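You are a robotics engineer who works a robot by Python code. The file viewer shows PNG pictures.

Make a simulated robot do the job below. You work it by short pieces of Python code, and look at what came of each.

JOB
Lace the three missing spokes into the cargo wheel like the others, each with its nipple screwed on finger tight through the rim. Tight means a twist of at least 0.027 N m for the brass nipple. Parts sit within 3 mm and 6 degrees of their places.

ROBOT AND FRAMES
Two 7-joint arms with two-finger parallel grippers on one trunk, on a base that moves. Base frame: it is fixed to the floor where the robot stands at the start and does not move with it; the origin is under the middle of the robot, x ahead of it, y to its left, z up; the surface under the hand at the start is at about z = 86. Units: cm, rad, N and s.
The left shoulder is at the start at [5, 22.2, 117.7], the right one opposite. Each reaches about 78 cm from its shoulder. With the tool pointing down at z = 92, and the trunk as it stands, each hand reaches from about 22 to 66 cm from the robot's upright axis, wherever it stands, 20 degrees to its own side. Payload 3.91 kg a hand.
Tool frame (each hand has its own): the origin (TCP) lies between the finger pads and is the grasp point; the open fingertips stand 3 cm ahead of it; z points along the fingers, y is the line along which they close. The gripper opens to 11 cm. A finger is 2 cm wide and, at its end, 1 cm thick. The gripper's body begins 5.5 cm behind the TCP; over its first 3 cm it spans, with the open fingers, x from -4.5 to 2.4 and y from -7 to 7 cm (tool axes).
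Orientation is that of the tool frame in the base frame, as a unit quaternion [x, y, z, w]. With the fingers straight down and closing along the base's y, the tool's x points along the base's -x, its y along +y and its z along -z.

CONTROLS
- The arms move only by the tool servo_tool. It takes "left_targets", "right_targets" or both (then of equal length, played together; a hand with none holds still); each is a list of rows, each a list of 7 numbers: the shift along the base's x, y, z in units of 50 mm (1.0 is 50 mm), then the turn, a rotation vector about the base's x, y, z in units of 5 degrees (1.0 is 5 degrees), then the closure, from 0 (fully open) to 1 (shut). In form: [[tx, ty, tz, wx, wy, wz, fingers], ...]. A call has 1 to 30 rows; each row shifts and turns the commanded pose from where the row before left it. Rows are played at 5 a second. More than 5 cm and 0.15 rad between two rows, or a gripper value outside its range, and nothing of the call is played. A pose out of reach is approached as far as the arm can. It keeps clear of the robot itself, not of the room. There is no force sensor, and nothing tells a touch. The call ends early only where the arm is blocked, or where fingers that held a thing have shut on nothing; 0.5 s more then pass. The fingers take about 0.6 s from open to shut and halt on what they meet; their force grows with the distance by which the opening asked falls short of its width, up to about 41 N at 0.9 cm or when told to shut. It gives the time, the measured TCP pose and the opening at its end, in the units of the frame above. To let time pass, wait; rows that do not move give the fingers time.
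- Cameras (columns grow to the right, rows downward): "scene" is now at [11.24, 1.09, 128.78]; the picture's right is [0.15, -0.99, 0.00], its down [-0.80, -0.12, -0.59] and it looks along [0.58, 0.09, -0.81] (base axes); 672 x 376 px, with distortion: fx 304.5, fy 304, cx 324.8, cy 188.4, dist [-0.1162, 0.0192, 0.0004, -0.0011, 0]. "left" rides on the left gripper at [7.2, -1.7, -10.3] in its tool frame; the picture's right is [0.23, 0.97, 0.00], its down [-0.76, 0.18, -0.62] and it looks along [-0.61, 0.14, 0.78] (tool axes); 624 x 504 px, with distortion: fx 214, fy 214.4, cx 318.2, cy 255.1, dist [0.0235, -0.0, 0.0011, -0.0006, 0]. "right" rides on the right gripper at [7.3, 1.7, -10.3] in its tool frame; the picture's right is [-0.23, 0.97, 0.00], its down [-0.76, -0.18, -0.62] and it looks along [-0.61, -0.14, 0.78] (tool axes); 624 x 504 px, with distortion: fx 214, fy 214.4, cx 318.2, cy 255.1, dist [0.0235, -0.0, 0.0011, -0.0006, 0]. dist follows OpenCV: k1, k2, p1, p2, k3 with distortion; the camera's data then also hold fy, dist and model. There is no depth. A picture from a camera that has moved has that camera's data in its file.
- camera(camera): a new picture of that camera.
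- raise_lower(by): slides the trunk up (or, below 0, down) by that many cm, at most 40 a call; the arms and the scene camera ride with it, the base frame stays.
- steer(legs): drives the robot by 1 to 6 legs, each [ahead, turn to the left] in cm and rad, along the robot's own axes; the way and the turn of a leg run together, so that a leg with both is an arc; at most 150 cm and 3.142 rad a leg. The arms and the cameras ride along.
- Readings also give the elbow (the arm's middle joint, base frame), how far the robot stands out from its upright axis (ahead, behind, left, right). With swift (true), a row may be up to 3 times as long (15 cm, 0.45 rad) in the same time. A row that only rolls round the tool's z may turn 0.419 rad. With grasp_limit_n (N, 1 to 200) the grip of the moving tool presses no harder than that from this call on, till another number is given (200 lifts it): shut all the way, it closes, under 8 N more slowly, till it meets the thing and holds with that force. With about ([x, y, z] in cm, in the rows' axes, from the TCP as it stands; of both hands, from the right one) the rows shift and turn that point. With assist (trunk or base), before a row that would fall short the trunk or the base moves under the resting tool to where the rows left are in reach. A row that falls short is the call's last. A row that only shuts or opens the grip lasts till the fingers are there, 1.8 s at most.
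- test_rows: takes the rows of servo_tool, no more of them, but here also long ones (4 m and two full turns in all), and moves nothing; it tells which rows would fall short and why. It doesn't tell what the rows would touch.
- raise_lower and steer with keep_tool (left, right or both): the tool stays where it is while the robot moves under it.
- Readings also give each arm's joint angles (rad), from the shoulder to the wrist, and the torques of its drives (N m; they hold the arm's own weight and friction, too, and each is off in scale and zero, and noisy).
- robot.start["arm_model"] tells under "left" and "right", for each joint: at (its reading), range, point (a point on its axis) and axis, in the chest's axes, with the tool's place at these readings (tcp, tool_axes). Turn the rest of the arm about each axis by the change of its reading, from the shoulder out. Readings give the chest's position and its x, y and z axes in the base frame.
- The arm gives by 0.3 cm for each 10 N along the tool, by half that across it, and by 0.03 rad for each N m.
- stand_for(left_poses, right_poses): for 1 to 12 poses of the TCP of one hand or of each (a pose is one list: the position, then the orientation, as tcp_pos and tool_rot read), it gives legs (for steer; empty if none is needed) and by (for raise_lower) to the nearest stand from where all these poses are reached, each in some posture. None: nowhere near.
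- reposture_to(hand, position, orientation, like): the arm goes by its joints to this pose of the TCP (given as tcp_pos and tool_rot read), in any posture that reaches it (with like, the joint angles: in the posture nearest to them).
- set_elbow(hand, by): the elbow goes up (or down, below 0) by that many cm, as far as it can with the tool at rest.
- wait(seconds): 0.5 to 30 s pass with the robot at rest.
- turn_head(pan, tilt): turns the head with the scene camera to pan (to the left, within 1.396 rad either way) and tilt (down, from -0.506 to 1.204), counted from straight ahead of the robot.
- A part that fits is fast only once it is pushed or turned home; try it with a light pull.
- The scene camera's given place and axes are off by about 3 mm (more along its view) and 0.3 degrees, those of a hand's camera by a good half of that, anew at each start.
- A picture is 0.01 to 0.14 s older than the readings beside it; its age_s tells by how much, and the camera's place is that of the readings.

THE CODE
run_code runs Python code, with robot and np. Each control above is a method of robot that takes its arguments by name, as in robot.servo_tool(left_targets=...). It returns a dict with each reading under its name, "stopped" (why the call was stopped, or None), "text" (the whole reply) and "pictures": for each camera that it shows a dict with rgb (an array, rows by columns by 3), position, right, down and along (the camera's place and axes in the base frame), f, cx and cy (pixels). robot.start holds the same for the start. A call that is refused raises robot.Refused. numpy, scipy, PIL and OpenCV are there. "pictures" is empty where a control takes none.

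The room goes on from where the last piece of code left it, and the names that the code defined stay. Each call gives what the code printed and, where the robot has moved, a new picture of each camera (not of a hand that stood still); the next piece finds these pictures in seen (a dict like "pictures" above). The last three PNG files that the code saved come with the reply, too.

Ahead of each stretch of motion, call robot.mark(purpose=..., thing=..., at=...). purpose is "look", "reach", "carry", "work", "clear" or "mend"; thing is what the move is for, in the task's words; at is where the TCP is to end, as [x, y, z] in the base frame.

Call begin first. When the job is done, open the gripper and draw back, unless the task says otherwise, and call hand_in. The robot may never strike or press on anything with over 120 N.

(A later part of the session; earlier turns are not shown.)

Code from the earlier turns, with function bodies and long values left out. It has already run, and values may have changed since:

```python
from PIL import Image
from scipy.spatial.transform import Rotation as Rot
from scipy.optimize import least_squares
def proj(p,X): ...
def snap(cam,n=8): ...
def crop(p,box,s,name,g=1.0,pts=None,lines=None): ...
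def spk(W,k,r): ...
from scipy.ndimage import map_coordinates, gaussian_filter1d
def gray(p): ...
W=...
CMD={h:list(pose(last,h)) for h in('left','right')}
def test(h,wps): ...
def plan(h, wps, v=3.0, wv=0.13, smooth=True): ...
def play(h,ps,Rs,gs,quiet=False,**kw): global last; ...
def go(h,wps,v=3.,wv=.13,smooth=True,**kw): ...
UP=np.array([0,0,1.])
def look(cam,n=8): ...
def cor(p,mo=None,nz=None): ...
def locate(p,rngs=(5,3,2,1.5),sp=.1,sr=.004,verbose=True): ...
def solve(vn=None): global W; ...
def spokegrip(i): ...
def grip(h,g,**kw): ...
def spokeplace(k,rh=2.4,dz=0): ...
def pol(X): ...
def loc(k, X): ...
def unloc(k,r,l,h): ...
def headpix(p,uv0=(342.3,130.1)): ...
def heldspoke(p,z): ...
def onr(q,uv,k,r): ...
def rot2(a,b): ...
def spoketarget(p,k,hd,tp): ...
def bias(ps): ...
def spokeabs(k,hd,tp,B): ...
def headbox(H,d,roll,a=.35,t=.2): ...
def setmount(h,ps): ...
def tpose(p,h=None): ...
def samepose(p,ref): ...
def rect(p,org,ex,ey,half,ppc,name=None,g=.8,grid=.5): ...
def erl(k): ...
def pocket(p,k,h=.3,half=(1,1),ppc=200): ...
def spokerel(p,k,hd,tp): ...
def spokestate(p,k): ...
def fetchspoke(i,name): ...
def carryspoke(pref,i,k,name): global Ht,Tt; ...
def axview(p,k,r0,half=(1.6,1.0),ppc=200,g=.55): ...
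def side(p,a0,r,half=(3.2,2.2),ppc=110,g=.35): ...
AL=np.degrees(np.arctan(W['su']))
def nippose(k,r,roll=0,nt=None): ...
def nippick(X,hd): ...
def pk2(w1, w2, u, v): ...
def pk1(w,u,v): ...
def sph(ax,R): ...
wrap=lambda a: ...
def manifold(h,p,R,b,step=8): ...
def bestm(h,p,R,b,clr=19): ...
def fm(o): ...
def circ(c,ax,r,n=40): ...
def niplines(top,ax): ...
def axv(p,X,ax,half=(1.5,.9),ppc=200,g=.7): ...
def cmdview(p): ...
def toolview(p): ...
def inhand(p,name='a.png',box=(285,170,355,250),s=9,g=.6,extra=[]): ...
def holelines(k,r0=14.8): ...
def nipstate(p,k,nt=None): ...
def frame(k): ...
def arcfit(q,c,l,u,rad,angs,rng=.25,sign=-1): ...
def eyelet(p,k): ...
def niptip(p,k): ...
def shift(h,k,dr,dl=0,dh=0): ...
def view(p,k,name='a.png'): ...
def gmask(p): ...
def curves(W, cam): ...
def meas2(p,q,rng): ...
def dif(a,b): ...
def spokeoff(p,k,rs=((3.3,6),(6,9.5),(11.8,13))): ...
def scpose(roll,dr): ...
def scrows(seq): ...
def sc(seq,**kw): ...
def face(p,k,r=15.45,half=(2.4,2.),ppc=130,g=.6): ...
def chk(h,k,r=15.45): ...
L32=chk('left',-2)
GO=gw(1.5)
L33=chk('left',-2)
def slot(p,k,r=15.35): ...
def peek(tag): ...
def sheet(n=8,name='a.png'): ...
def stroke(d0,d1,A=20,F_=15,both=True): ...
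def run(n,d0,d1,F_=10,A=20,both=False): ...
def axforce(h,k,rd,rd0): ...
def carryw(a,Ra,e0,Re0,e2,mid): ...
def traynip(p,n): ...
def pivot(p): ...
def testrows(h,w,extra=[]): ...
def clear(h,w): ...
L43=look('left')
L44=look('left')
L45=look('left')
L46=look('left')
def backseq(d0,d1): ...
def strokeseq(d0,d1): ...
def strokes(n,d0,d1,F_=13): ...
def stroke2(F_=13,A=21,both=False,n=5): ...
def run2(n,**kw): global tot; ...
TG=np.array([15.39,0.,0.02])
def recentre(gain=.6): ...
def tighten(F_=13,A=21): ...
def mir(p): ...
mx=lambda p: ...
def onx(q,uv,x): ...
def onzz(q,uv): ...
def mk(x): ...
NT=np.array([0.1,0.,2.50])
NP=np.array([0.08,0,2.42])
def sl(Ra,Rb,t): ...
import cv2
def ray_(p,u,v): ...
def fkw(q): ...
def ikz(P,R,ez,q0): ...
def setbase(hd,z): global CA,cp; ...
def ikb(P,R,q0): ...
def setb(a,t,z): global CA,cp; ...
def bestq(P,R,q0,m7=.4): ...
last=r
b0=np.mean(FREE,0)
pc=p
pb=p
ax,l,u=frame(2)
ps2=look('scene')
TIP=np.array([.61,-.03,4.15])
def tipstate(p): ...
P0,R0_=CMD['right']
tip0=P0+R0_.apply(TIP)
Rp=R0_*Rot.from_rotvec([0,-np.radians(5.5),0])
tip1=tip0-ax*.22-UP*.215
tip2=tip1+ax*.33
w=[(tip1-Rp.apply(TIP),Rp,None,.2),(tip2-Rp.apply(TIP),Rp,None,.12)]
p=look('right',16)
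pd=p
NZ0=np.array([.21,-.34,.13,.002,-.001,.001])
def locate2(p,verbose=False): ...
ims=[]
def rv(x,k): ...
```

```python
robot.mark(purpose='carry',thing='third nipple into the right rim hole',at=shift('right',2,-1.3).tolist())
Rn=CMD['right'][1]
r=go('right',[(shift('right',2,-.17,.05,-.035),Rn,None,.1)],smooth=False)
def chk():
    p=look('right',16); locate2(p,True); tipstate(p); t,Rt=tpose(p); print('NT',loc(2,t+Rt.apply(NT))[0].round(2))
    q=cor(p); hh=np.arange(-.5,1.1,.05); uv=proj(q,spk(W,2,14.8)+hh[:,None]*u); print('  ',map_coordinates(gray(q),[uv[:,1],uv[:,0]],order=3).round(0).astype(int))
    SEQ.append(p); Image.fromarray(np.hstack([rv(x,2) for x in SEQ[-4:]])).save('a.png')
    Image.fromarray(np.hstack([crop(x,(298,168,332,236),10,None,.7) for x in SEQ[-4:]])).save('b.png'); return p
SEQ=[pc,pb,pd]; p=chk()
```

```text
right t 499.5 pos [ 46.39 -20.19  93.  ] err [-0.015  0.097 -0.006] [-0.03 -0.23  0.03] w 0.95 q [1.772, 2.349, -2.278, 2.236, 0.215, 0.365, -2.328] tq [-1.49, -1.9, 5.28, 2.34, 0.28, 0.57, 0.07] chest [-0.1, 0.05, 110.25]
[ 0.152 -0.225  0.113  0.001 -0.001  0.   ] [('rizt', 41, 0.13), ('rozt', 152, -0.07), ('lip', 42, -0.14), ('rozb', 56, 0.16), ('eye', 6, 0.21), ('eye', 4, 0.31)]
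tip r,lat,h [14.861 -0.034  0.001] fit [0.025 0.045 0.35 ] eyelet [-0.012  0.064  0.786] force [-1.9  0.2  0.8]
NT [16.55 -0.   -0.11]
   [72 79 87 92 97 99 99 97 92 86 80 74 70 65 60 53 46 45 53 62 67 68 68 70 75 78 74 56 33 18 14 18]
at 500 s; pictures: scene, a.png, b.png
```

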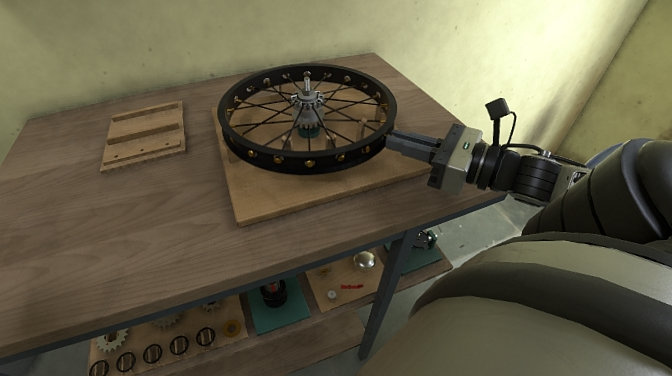

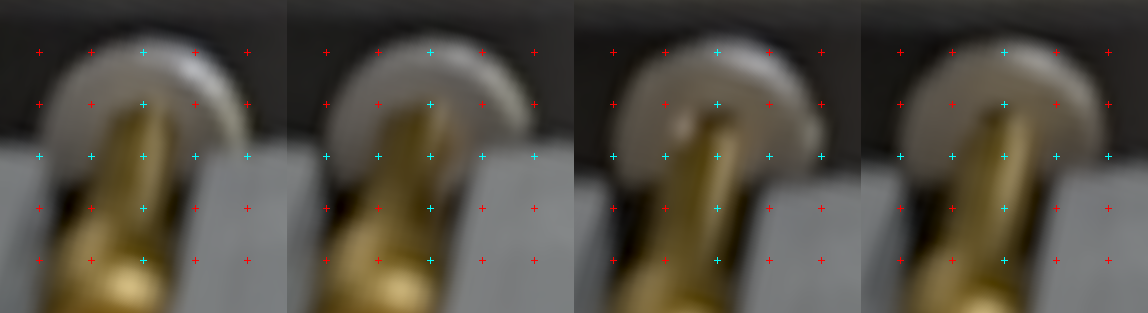

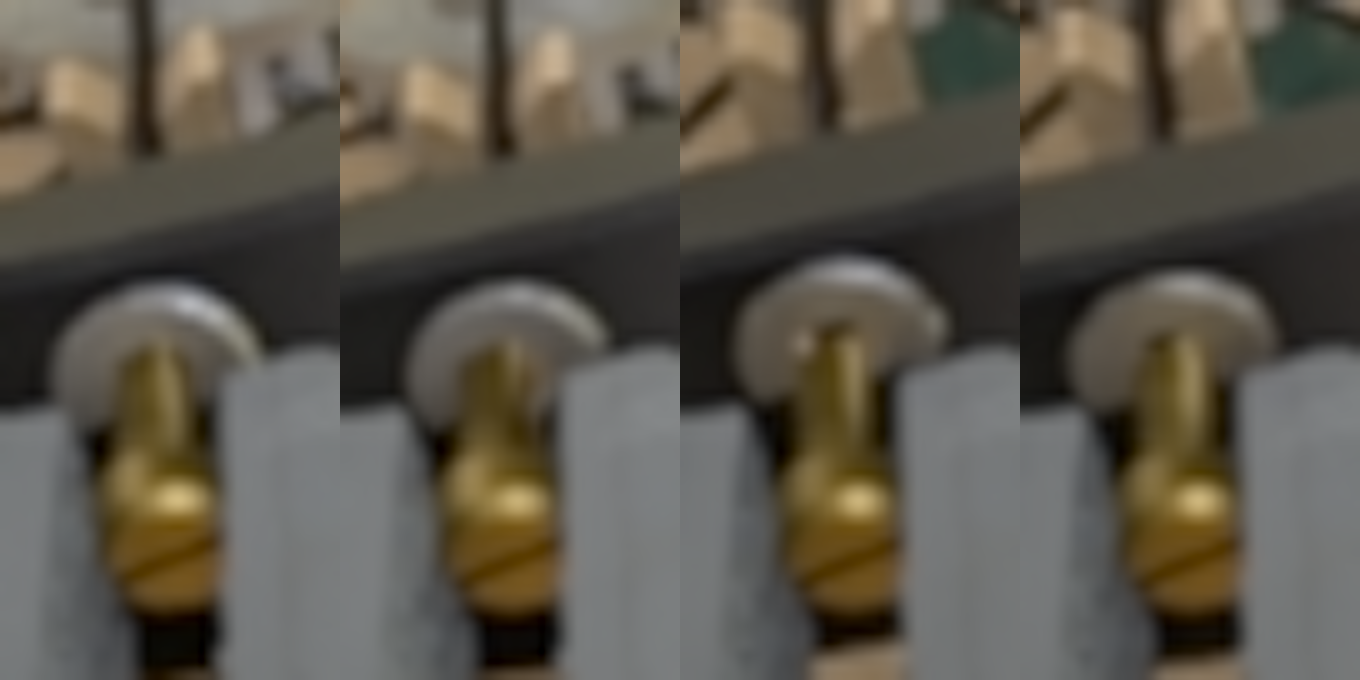

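```python
r=go('right',[(shift('right',2,-.3,.0,-.01),Rn,None,.11)],smooth=False); p=chk()
```

```text
right t 500.3 pos [ 46.6  -20.02  93.  ] err [-0.013  0.051 -0.04 ] [ 0.04 -0.2   0.11] w 0.95 q [1.78, 2.342, -2.281, 2.236, 0.216, 0.354, -2.328] tq [-1.02, -1.77, 5.16, 2.41, 0.3, 0.53, -0.02] chest [-0.11, 0.05, 110.25]
[ 0.139 -0.238  0.129  0.002 -0.     0.001] [('rizt', 39, 0.09), ('rozt', 147, -0.07), ('lip', 40, -0.12), ('rozb', 55, 0.14), ('eye', 6, 0.53), ('eye', 4, 0.49)]
tip r,lat,h [14.579 -0.023  0.021] fit [ 0.007 -0.179  0.378] eyelet [0.017 0.063 0.788] force [-0.9  0.4  0.5]
NT [16.27  0.01 -0.09]
   [62 73 79 81 81 79 77 74 71 69 66 63 59 56 51 49 51 54 58 61 62 62 62 66 75 86 87 71 47 27 18 19]
at 500 s; pictures: scene, a.png, b.png
```

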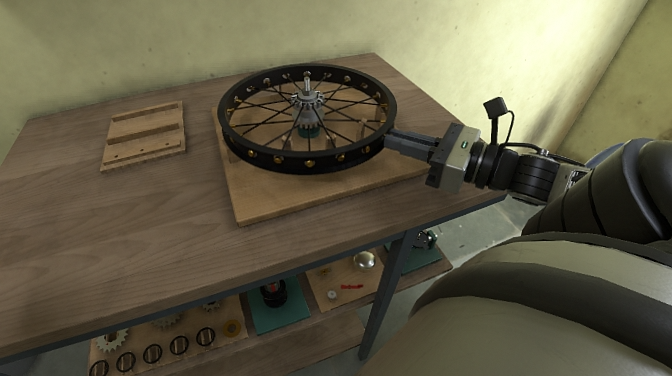

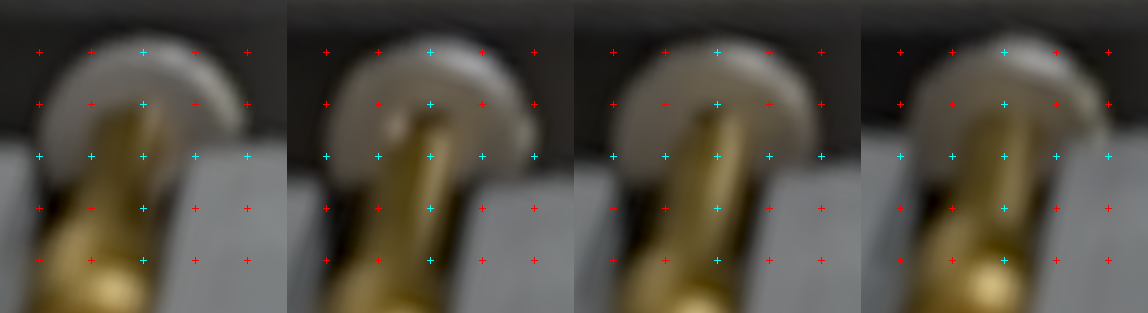

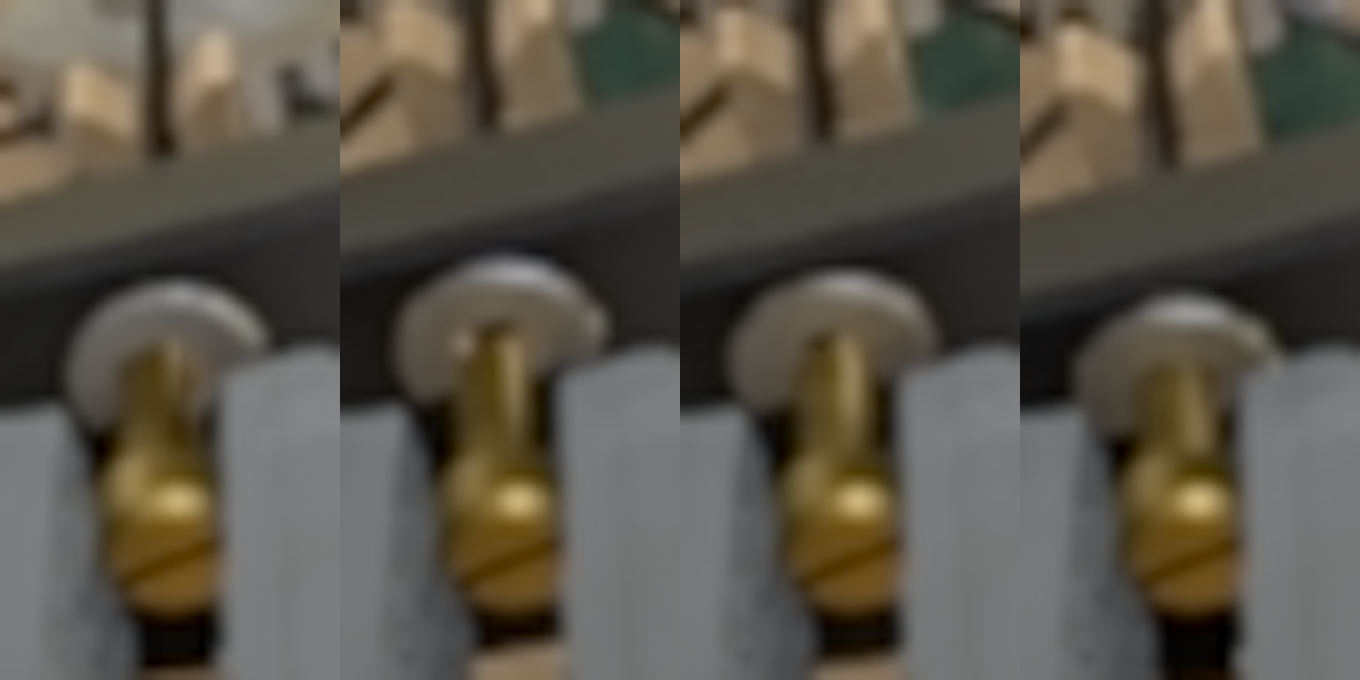

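```python
r=go('right',[(shift('right',2,-.5,.0,-.01),Rn,None,.11)],smooth=False); p=chk(); print(spokeoff(p,2),spokeoff(pd,2))
ps3=look('scene'); Image.fromarray(np.hstack([crop(x,(352,105,402,145),14,None,.7) for x in (ps2,ps3)])).save('c.png')
```

```text
right t 501.8 pos [ 46.97 -19.69  93.16] err [0.009 0.022 0.056] [ 0.05 -0.19  0.32] w 0.95 q [1.796, 2.327, -2.285, 2.236, 0.22, 0.337, -2.325] tq [-0.99, -1.83, 5.77, 2.64, 0.29, 0.51, -0.03] chest [-0.11, 0.06, 110.25]
[ 0.247 -0.387  0.088  0.    -0.001 -0.001] [('rizt', 40, 0.13), ('rozt', 149, -0.07), ('lip', 40, -0.07), ('rozb', 53, 0.13), ('eye', 6, 0.58), ('eye', 4, 0.52)]
tip r,lat,h [14.039  0.018  0.011] fit [-0.013 -0.032  0.187] eyelet [-0.009 -0.247  1.083] force [0.  0.9 0.9]
NT [15.73  0.05 -0.1 ]
   [178 162 130  91  56  32  24  25  31  38  45  50  50  48  45  42  40  39  39  40  41  41  41  46  56  68  69  54  34  20  17  20]
([None, 0.22, -0.0], 'px per cm lat/up', -10.1, 2.0) ([None, 0.24, None], 'px per cm lat/up', -9.9, 1.9)
at 502 s; pictures: scene, right, a.png, b.png, c.png
```

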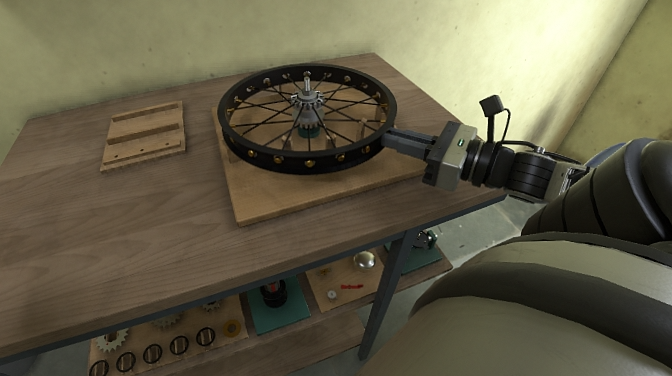

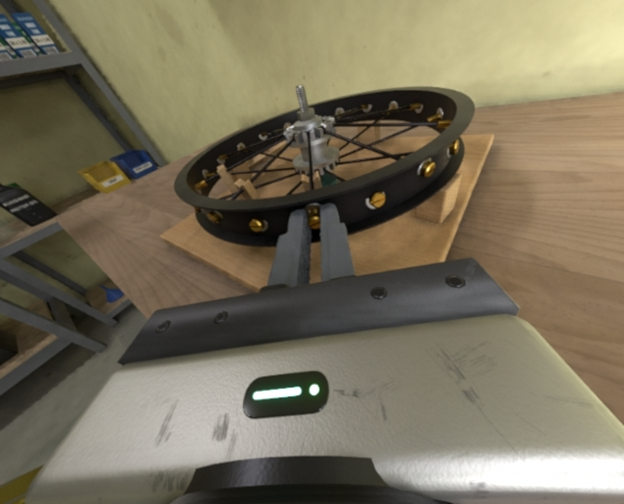

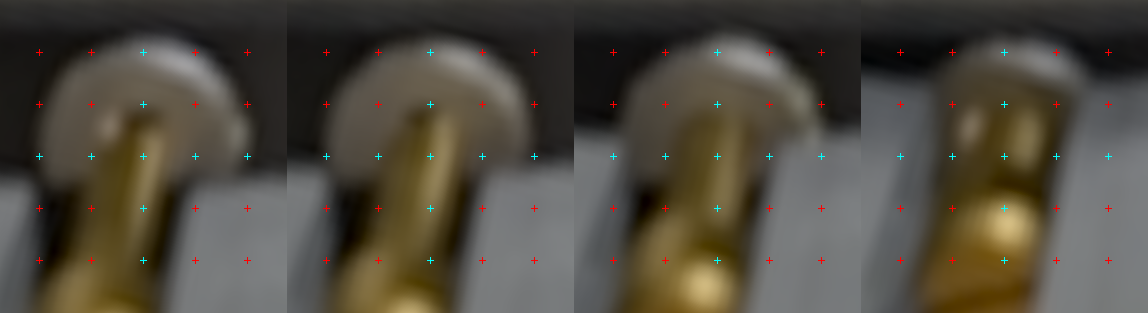

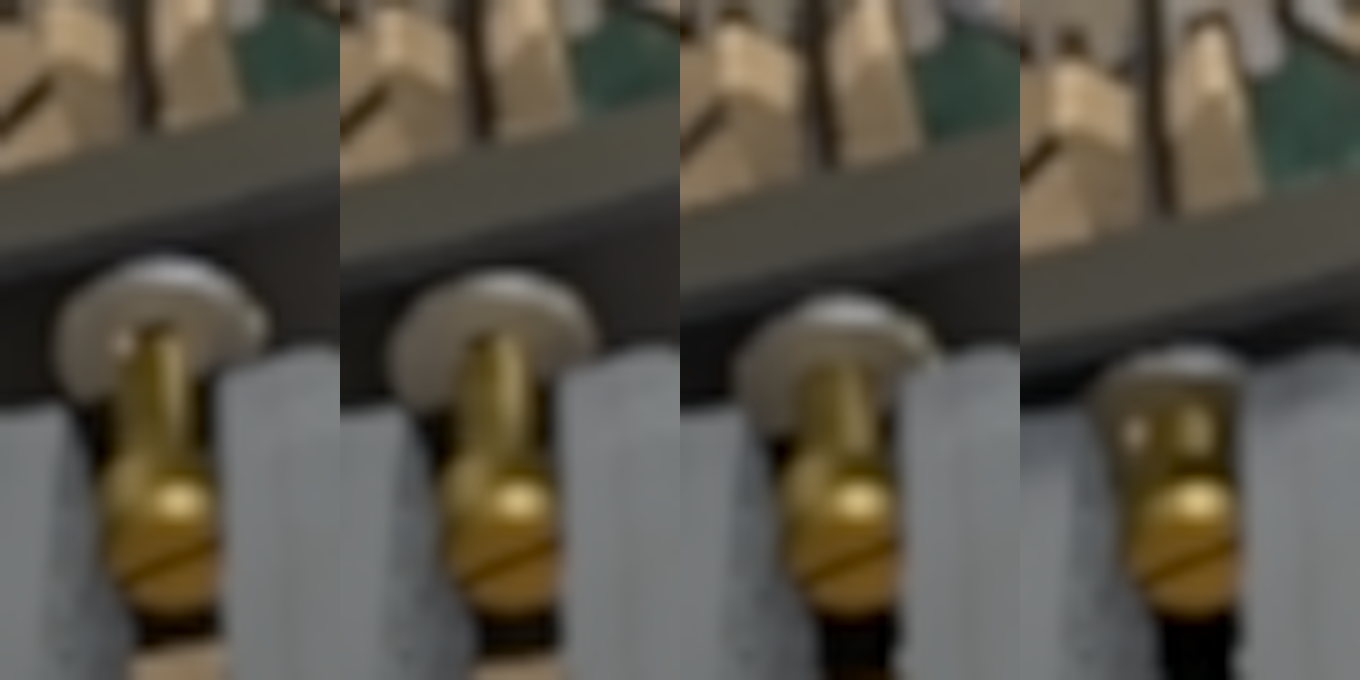

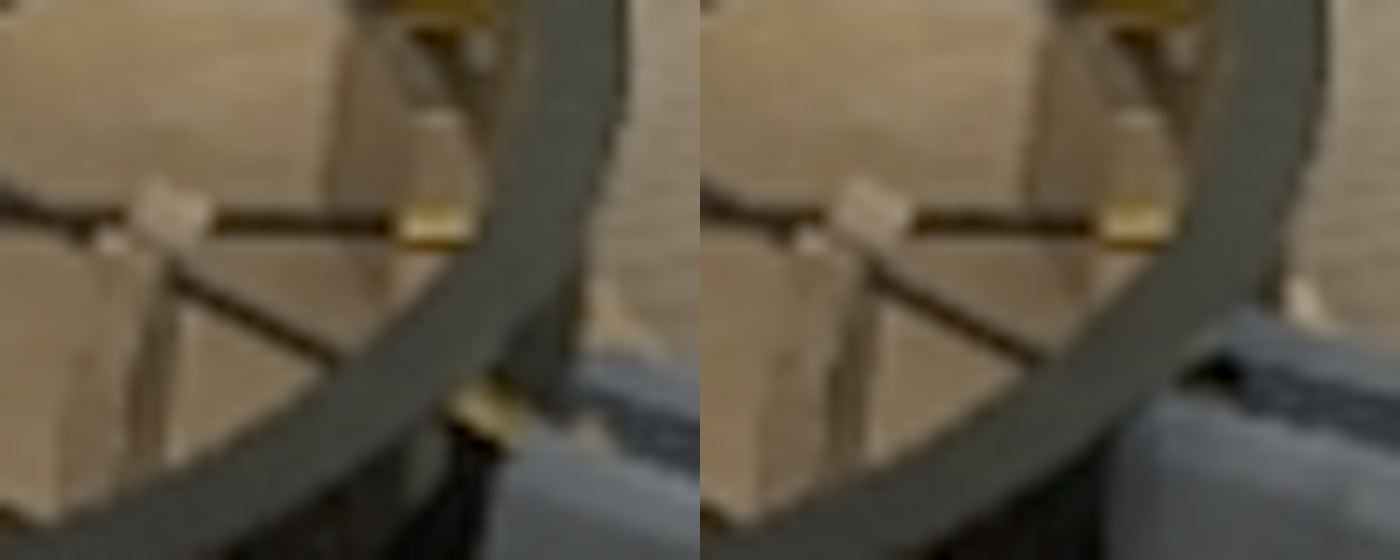

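```python
r=go('right',[(shift('right',2,-.24,-.03,.02),Rn,None,.12)],smooth=False); p=chk(); nipstate(p,2); print(slot(p,2,15.7))
print(GO, TG)
```

```text
right t 502.6 pos [ 47.15 -19.5   93.13] err [ 0.044  0.018 -0.029] [ 0.04 -0.2   0.11] w 0.95 q [1.801, 2.325, -2.286, 2.238, 0.222, 0.328, -2.327] tq [-1.54, -1.34, 6.09, 2.95, 0.35, 0.72, 0.07] chest [-0.1, 0.05, 110.25]
[ 0.213 -0.3    0.199  0.    -0.001  0.003] [('rizt', 40, 0.09), ('rozt', 153, -0.05), ('lip', 40, -0.14), ('rozb', 54, 0.13), ('eye', 6, 0.62), ('eye', 4, 0.69)]
tip r,lat,h [13.886  0.01   0.052] fit [0.002 0.006 0.389] eyelet [-0.073 -0.123  1.012] force [-2.9  0.4  2.7]
NT [15.58  0.05 -0.06]
   [108 134 156 167 162 141 107  71  40  23  20  23  28  33  39  42  41  39  37  37  37  37  37  39  45  54  58  53  42  29  21  19]
top/tip [15.575  0.046 -0.057 13.578  0.039 -0.24 ] dev [ 0.044  0.152 -0.045]
(167, 0.25, 15.67)
0.8636363636363636 [15.39  0.    0.02]
at 503 s; pictures: scene, a.png, b.png
```

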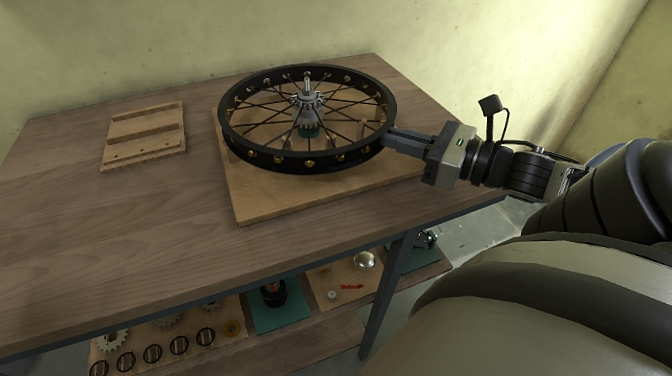

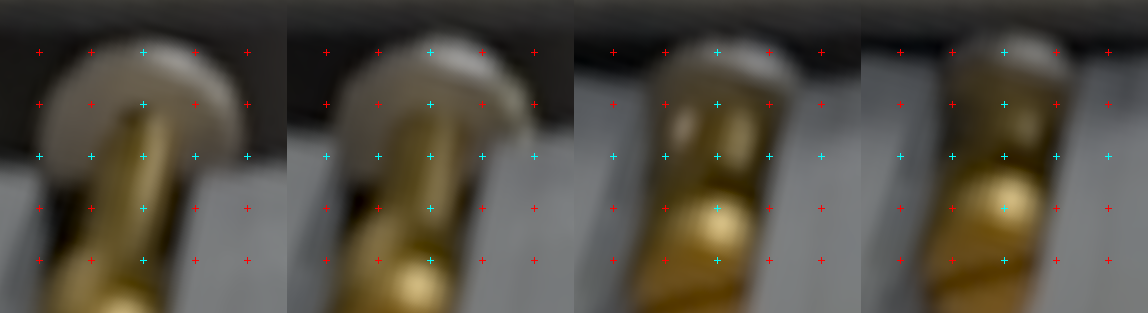

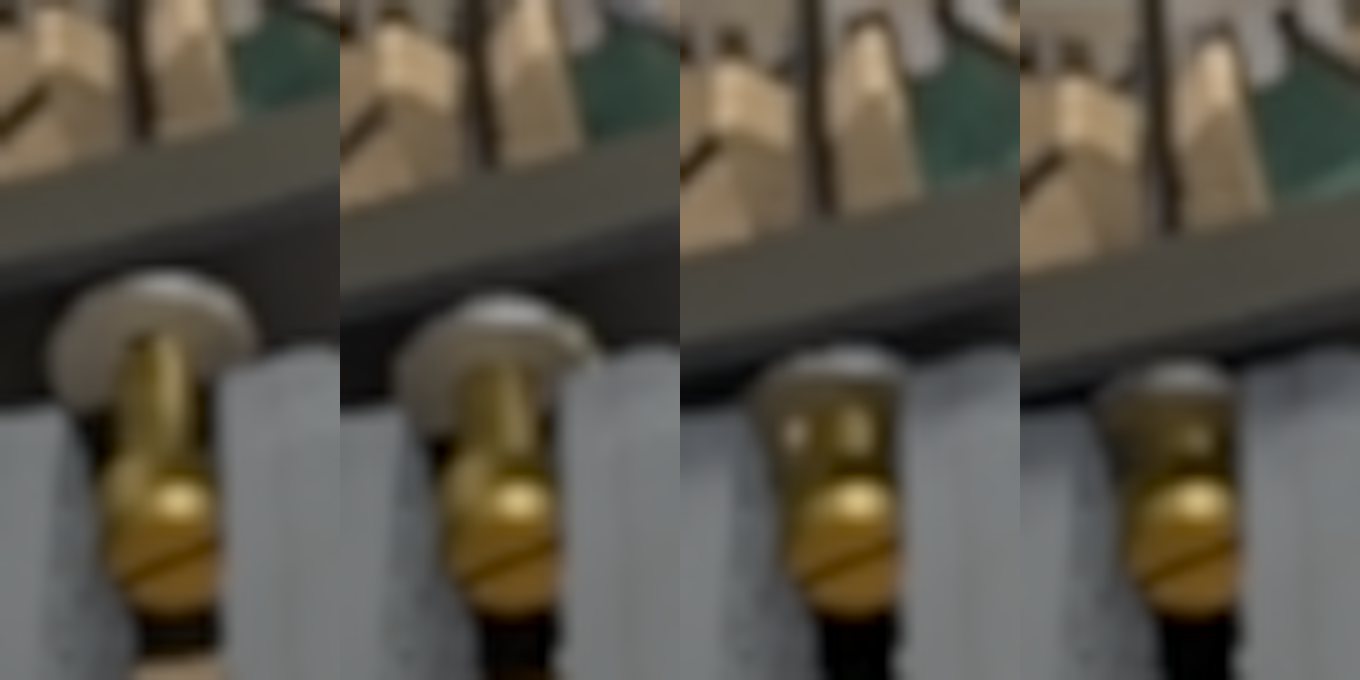

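```python
Rnom=nippose(2,15.4)[1]
NTc=unloc(2,15.42,-.14,.10)
SC=dict(h='right',k=2,P=NTc+Rnom.apply(NP-NT),R=Rnom,roll=-21.,dr=.33)
HIST=[]
Pt,Rt=scpose(-21,.33)
robot.mark(purpose='work',thing='screw the third nipple onto its spoke',at=scpose(21,0)[0].tolist())
P0,R0c=CMD['right']; rvv=(Rt*R0c.inv()).as_rotvec(); n0=P0+R0c.apply(NP); n1=Pt+Rt.apply(NP)
ps=[P0,P0];Rs=[R0c,R0c]
for t in np.linspace(.2,1,5):
    Ri=Rot.from_rotvec(rvv*t)*R0c; Rs.append(Ri); ps.append(n0+(n1-n0)*t-Ri.apply(NP))
print(test('right',list(zip(ps,Rs))+[scpose(a,0) for a in (-21,-10,0,10,21,0,-21)]))
r=play('right',ps,Rs,[GO]*7,grasp_limit_n=13); print([x for x in r['text'].split('\n') if 'reach' in x or 'allow' in x])
p=peek('back'); print(axforce('right',2,last,b0).round(1)); view(p,2)
```

```text
every row is in reach
right t 504.7 pos [ 46.9  -19.65  93.05] err [ 0.038 -0.07   0.069] [-0.13 -0.16  0.03] w 1.47 q [1.995, 2.463, -2.409, 2.229, 0.031, 0.349, -2.606] tq [-1.33, -3.15, 5.08, 3.47, 0.2, 0.36, -0.01] chest [-0.11, 0.05, 110.25]
["right joints allow a turn about the tool's z of: [6.283, -0.698]"]
back t 504.7 w 1.47 slot,score,r (178, 0.07, 15.24) tool [15.73  0.01  0.03] tq [0.2, 0.36, -0.01]
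[ 5.   0.2 -1.8]
at 505 s; pictures: scene, right, a.png
```

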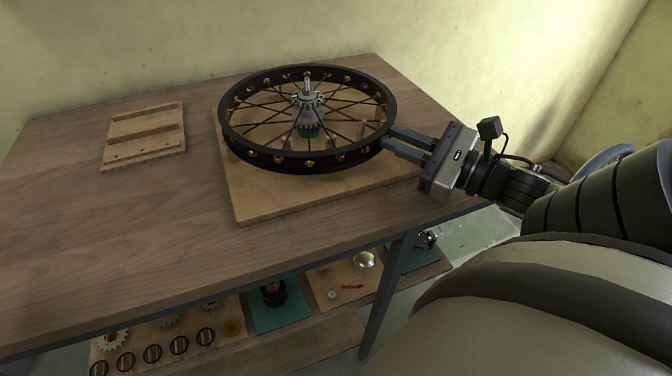

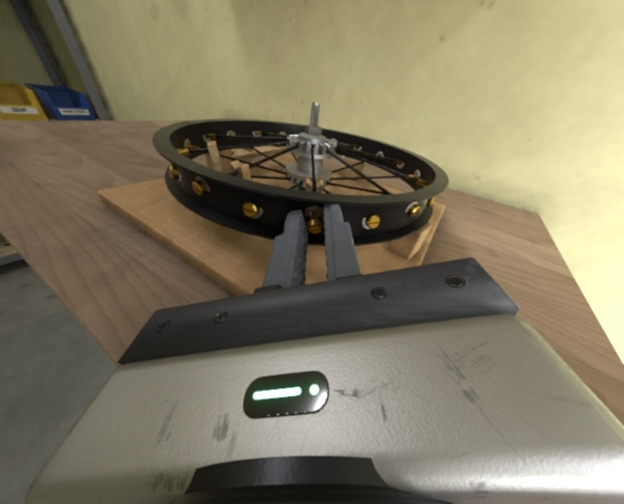

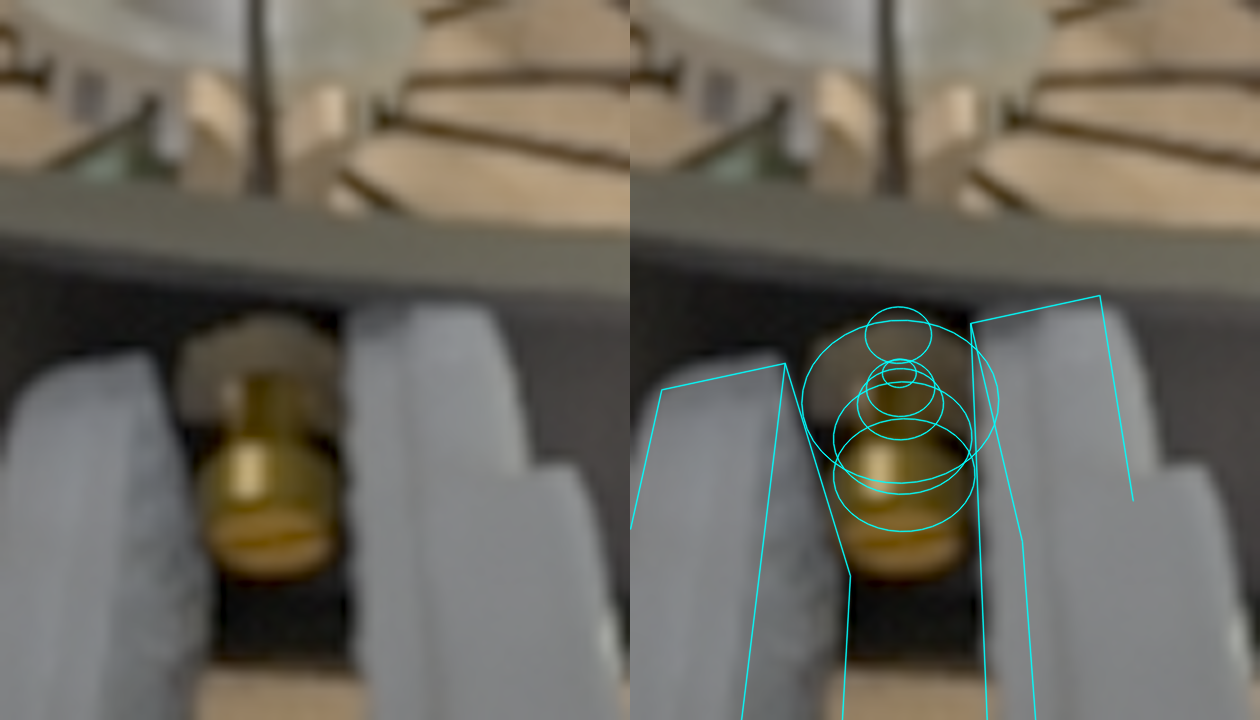

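```python
def snapn(cam,n):
    p=snap(cam,n); p['rd']={k:v for k,v in last.items() if k!='pictures'}; p['cam']=cam; p['cmd']={h:list(CMD[h]) for h in CMD}; return p
ps4=snapn('scene',8); pe=look('right',16); locate2(pe,True)
Image.fromarray(np.hstack([crop(x,(352,105,402,145),14,None,.7) for x in (ps3,ps4)])).save('c.png')
Image.fromarray(np.hstack([crop(x,(285,y0,350,y0+120),8,None,.7) for x,y0 in ((SEQ[-1],115),(pe,122))])).save('a.png')
# sub-pixel row of the spoke in the scene pictures, and of the laced one next to it
for x in (ps2,ps3,ps4):
    g=gray(x); o=[]
    for c,r0 in ((340,112),(348,116),(366,126),(368,127),(370,128),(372,129),(374,130),(370,120.5),(376,120.5)):
        rr=np.arange(r0-2.5,r0+2.5,.02); pr=map_coordinates(g,[rr,rr*0+c],order=3); o.append(round(rr[np.argmin(gaussian_filter1d(pr,25,mode='nearest'))],2))
    print(np.array(o), x['position'])
print(spokeoff(pe,2))
Image.fromarray(crop(pe,(298,200,332,242),24,None,.7)).save('b.png')
```

```text
[ 0.122 -0.392  0.162  0.001 -0.002  0.002] [('rizt', 36, 0.06), ('rozt', 147, -0.03), ('lip', 41, -0.2), ('rozb', 52, 0.16), ('eye', 4, 0.83), ('eye', 6, 0.46)]
[112.74 116.58 125.56 126.54 127.52 128.54 129.52 120.5  120.62] [ 11.41   0.37 122.51]
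[112.54 116.46 125.46 126.4  127.44 128.5  129.48 120.5  120.62] [ 11.41   0.38 122.5 ]
[112.26 116.16 124.66 125.7  126.64 127.6  128.52 120.52 120.7 ] [ 11.42   0.37 122.5 ]
([0.2, 0.02, None], 'px per cm lat/up', -9.7, -1.6)
at 505 s; pictures: c.png, a.png, b.png
```

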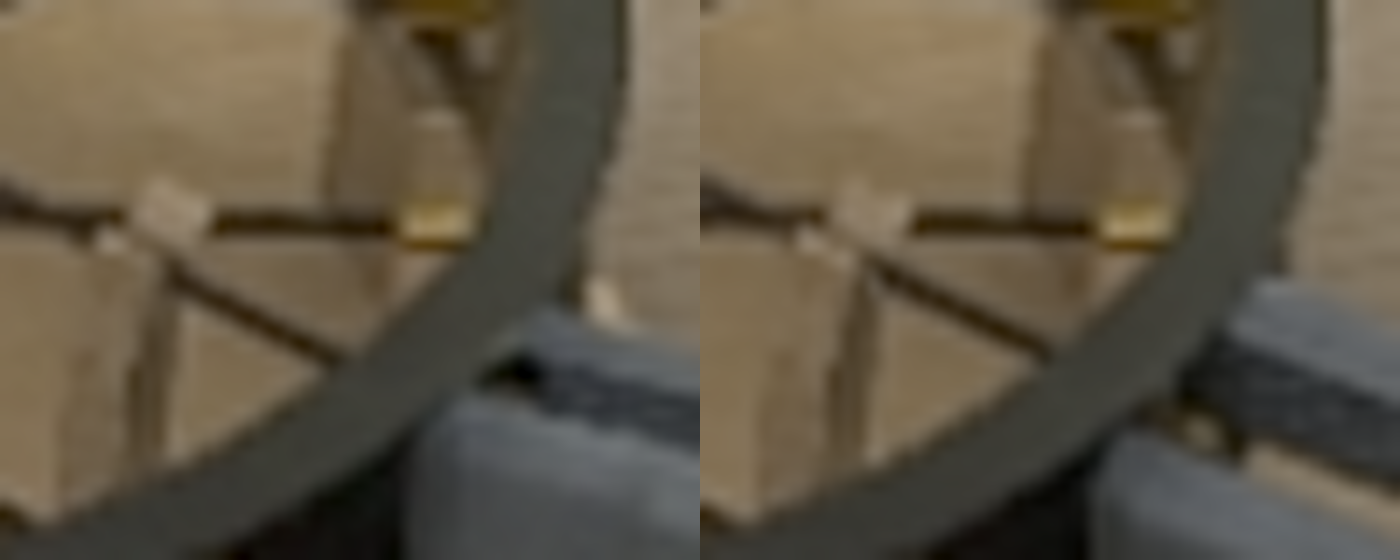

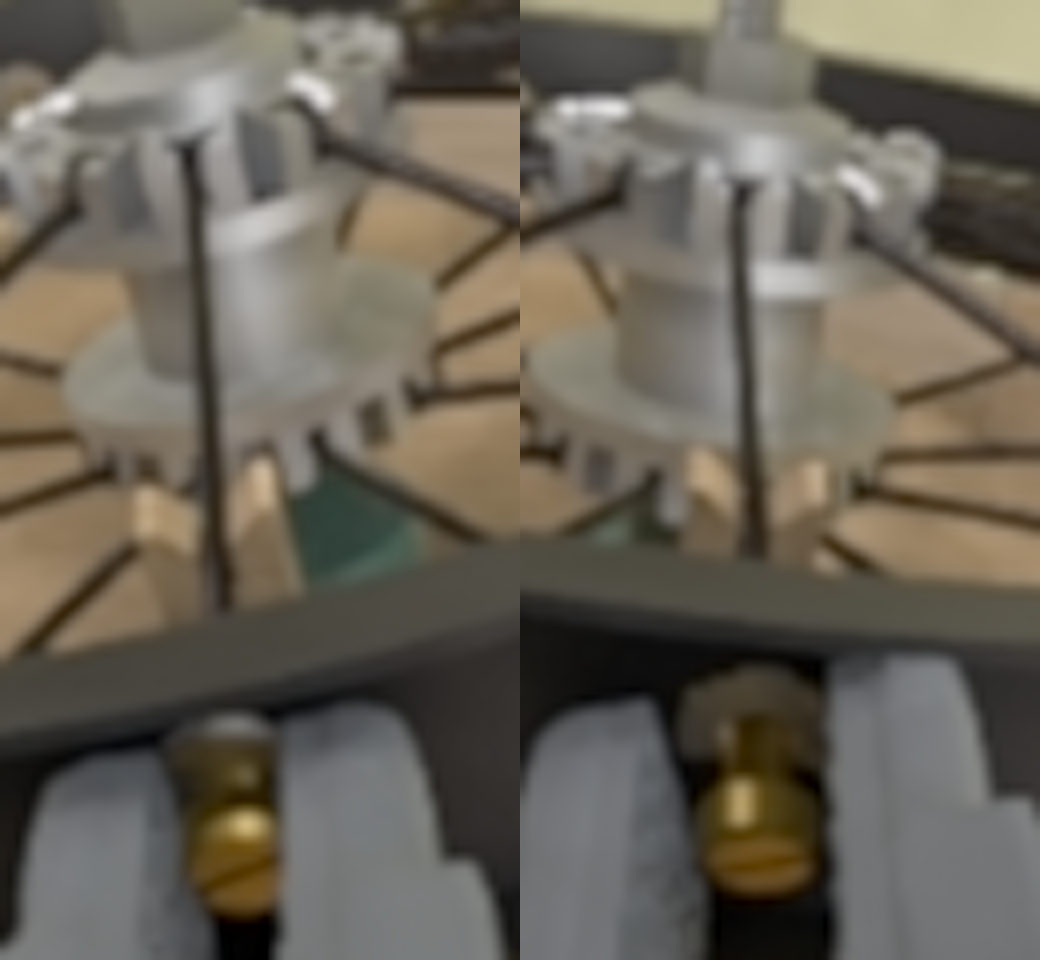

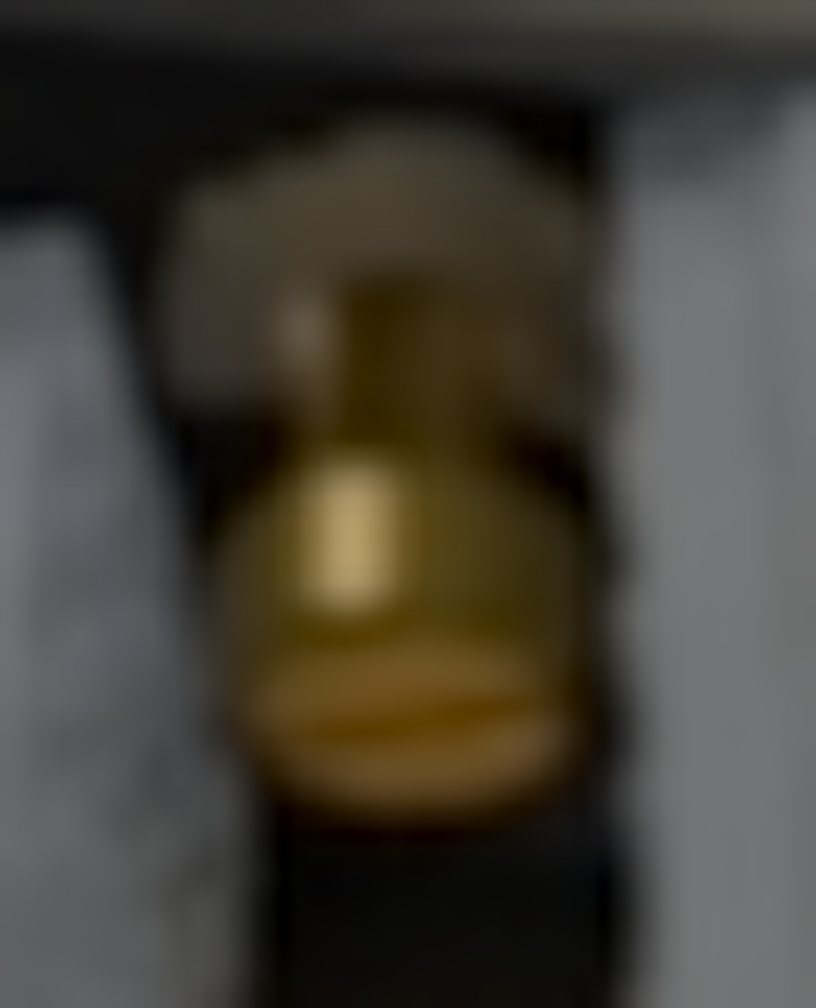

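```python
q=cor(pe)
def nipfrom(d,tilt,yaw,pv=spk(W,2,14.68)):
    a=-ax*np.cos(np.radians(tilt))-u*np.sin(np.radians(tilt))+l*np.tan(np.radians(yaw)); a/=np.linalg.norm(a); return pv+a*d,-a
face_uv=np.array([298+412/24-.5,200+722/24-.5])
ims=[]
for tilt in (14,19,24):
    s_=least_squares(lambda x:(proj(q,nipfrom(x[0],tilt,x[1])[0][None])[0]-face_uv),[1.3,0]); top,a=nipfrom(s_.x[0],tilt,s_.x[1])
    t,Rt=tpose(pe); hc=top+a*.235
    print(tilt,s_.x.round(2),'top',loc(2,top)[0].round(2),'head ctr',loc(2,hc)[0].round(2),'in tool',Rt.inv().apply(hc-t).round(2),'tip',loc(2,top+2*a)[0].round(2))
    ims.append(crop(q,(298,200,332,242),13,None,.7,lines=niplines(top,a)[:3]))
Image.fromarray(np.hstack(ims)).save('a.png')
qs_=cor(ps4); X=spk(W,2,np.array([12.,12.5])); uv=proj(qs_,X); uv2=proj(qs_,X+UP*.1); sl_=(uv[1,1]-uv[0,1])/(uv[1,0]-uv[0,0]); print(uv, (uv2-uv)[0,1]-sl_*(uv2-uv)[0,0])
```

```text
14 [1.42 1.12] top [16.    0.03 -0.35] head ctr [15.78  0.02 -0.29] in tool [-0.21 -0.1   2.44] tip [14.15 -0.01  0.14]
19 [1.34 1.81] top [15.87  0.04 -0.44] head ctr [15.66  0.04 -0.36] in tool [-0.27 -0.11  2.56] tip [14.1  -0.02  0.22]
24 [1.28 2.49] top [15.76  0.06 -0.53] head ctr [15.56  0.05 -0.43] in tool [-0.32 -0.12  2.66] tip [14.07 -0.03  0.3 ]
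[[367.006 125.889]
 [369.669 127.218]] -0.5341702204646702
at 505 s; pictures: a.png
```

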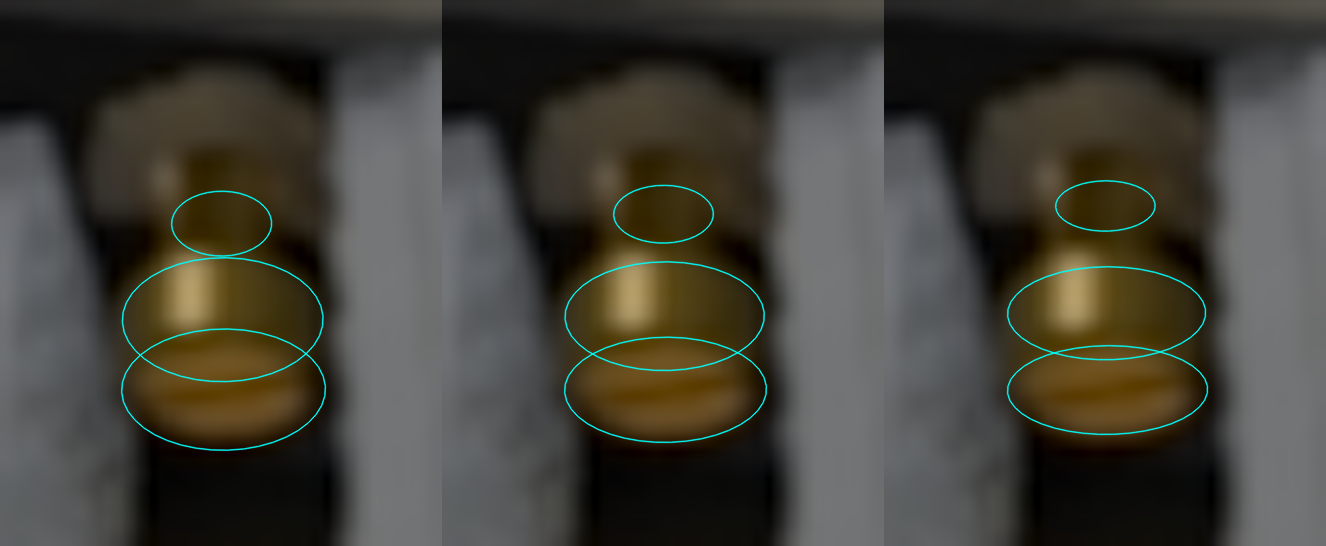

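```python
def ntgo(dr,dl,dh,roll,n,g,**kw):
    P0,R0c=CMD['right']; n0=P0+R0c.apply(NT); n1=n0-ax*dr/np.cos(np.radians(AL))+l*dl+UP*dh
    R1=Rot.from_rotvec(ax*np.radians(roll))*Rnom; rvv=(R1*R0c.inv()).as_rotvec(); ps=[];Rs=[]
    for t in np.arange(1,n+1)/n:
        Ri=Rot.from_rotvec(rvv*t)*R0c; Rs.append(Ri); ps.append(n0+(n1-n0)*t-Ri.apply(NT))
    return play('right',ps,Rs,[g]*n,**kw)
def spokelift():
    x=snapn('scene',6); g=gray(x); o=[]
    for c,r0 in ((366,126),(368,127),(370,128),(372,129),(370,120.5),(376,120.5)):
        rr=np.arange(r0-2.5,r0+2.5,.02); pr=map_coordinates(g,[rr,rr*0+c],order=3); o.append(rr[np.argmin(gaussian_filter1d(pr,25,mode='nearest'))])
    o=np.array(o)-[125.56,126.54,127.52,128.54,120.5,120.62]; print('spoke lift',round(-(o[:4].mean()-o[4:].mean())/5.3,2),o.round(2)); return x
robot.mark(purpose='mend',thing='take the sagging third nipple again and straighten it',at=(nippose(2,15.87)[0]-UP*.33).tolist())
r=ntgo(.14,.02,-.35,0,5,GO)
p=look('right',16); locate2(p,True); nipstate(p,2); view(p,2); spokelift(); print(axforce('right',2,last,b0).round(1))
```

```text
right t 506.2 pos [ 46.84 -19.8   92.73] err [-0.005 -0.037  0.102] [0.05 0.29 0.14] w 1.47 q [1.911, 2.379, -2.384, 2.189, 0.188, 0.421, -2.354] tq [-1.77, -2.22, 5.29, 2.88, 0.36, 0.64, 0.04] chest [-0.11, 0.05, 110.25]
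[ 0.291 -0.265  0.15   0.003 -0.001  0.002] [('rizt', 34, 0.06), ('rozt', 142, 0.0), ('lip', 47, -0.13), ('rozb', 55, 0.17), ('eye', 6, 0.47), ('eye', 4, 0.39)]
top/tip [15.909  0.015 -0.265 13.931  0.008 -0.261] dev [ 0.023  0.138 -0.015]
spoke lift 0.18 [-0.94 -0.9  -0.94 -1.    0.02  0.04]
[-1.1 -0.1  0.7]
at 506 s; pictures: scene, right, a.png
```

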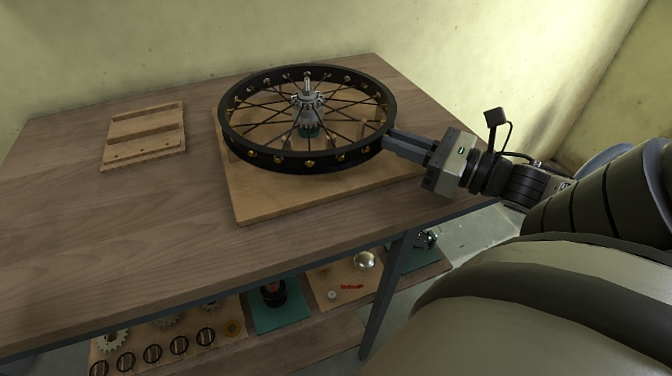

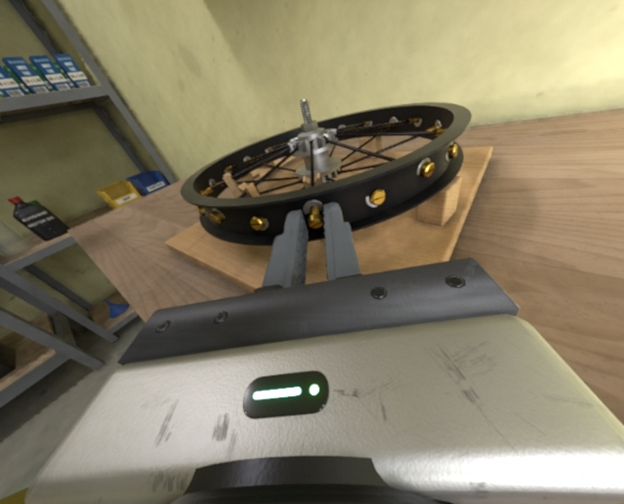

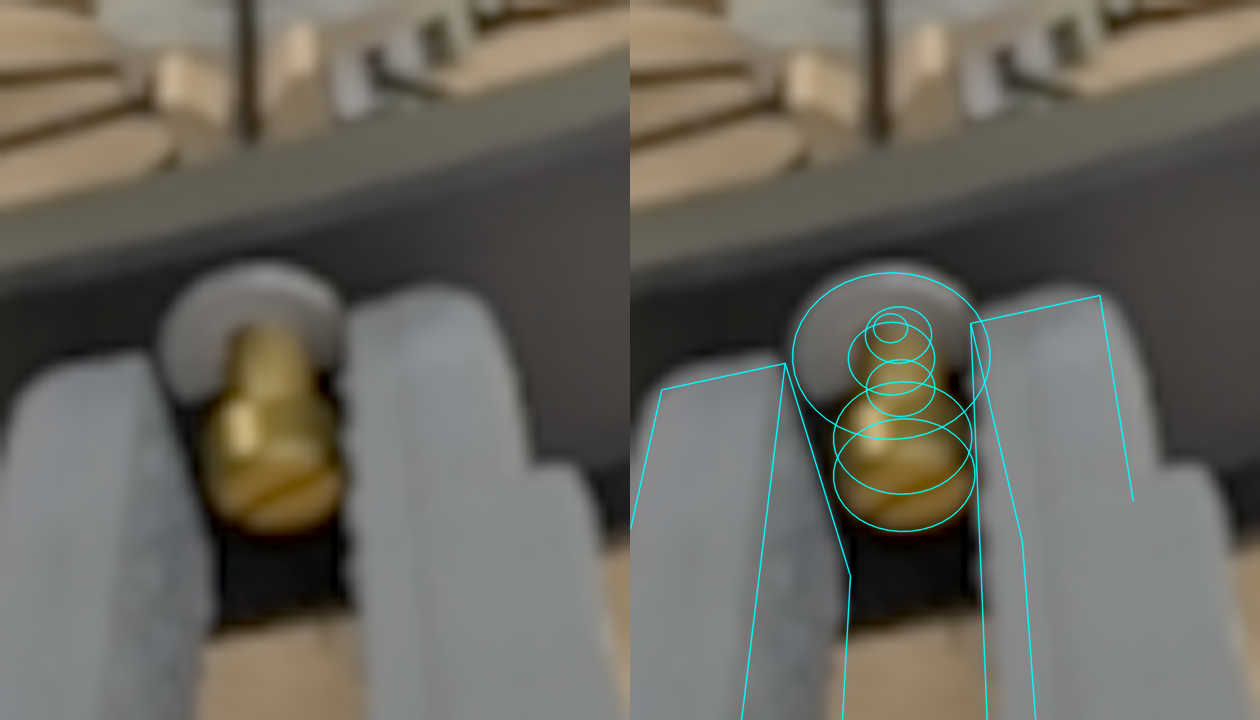

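```python
r=ntgo(0,0,0,0,1,1.,grasp_limit_n=4); spokelift()
assert .85<last['right_grip_width']<1.2
r=ntgo(-.1,0,.45,0,6,1.)
p=look('right',16); locate2(p,True); nipstate(p,2); view(p,2); spokelift(); print(axforce('right',2,last,b0).round(1), slot(p,2,15.8), spokeoff(p,2))
```

```text
right t 506.9 pos [ 46.84 -19.81  92.72] err [-0.005 -0.047  0.092] [-0.09 -0.21 -0.04] w 0.98 q [1.916, 2.384, -2.389, 2.187, 0.185, 0.424, -2.361] tq [-1.35, -2.28, 5.58, 2.54, 0.31, 0.62, -0.02] chest [-0.11, 0.05, 110.25]
spoke lift 0.18 [-0.94 -0.9  -0.96 -0.98  0.02  0.04]
right t 508.4 pos [ 46.89 -19.68  93.03] err [-0.025  0.011 -0.063] [ 0.03 -0.07  0.14] w 1.0 q [1.895, 2.37, -2.37, 2.197, 0.22, 0.414, -2.377] tq [-1.19, -2.07, 5.16, 3.24, 0.35, 0.58, -0.02] chest [-0.1, 0.05, 110.31]
[ 0.154 -0.37   0.021  0.001 -0.001 -0.   ] [('rizt', 39, 0.06), ('rozt', 151, -0.03), ('lip', 45, -0.16), ('rozb', 55, 0.15), ('eye', 6, 0.46), ('eye', 4, 0.55)]
top/tip [15.788  0.021  0.165 13.81   0.014  0.171] dev [ 0.002  0.144 -0.034]
spoke lift 0.03 [0.1  0.16 0.18 0.16 0.32 0.3 ]
[ 0.9 -0.1  0.2] (162, 0.28, 15.61) ([0.37, 0.49, None], 'px per cm lat/up', -9.7, 2.1)
at 508 s; pictures: scene, right, a.png
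```

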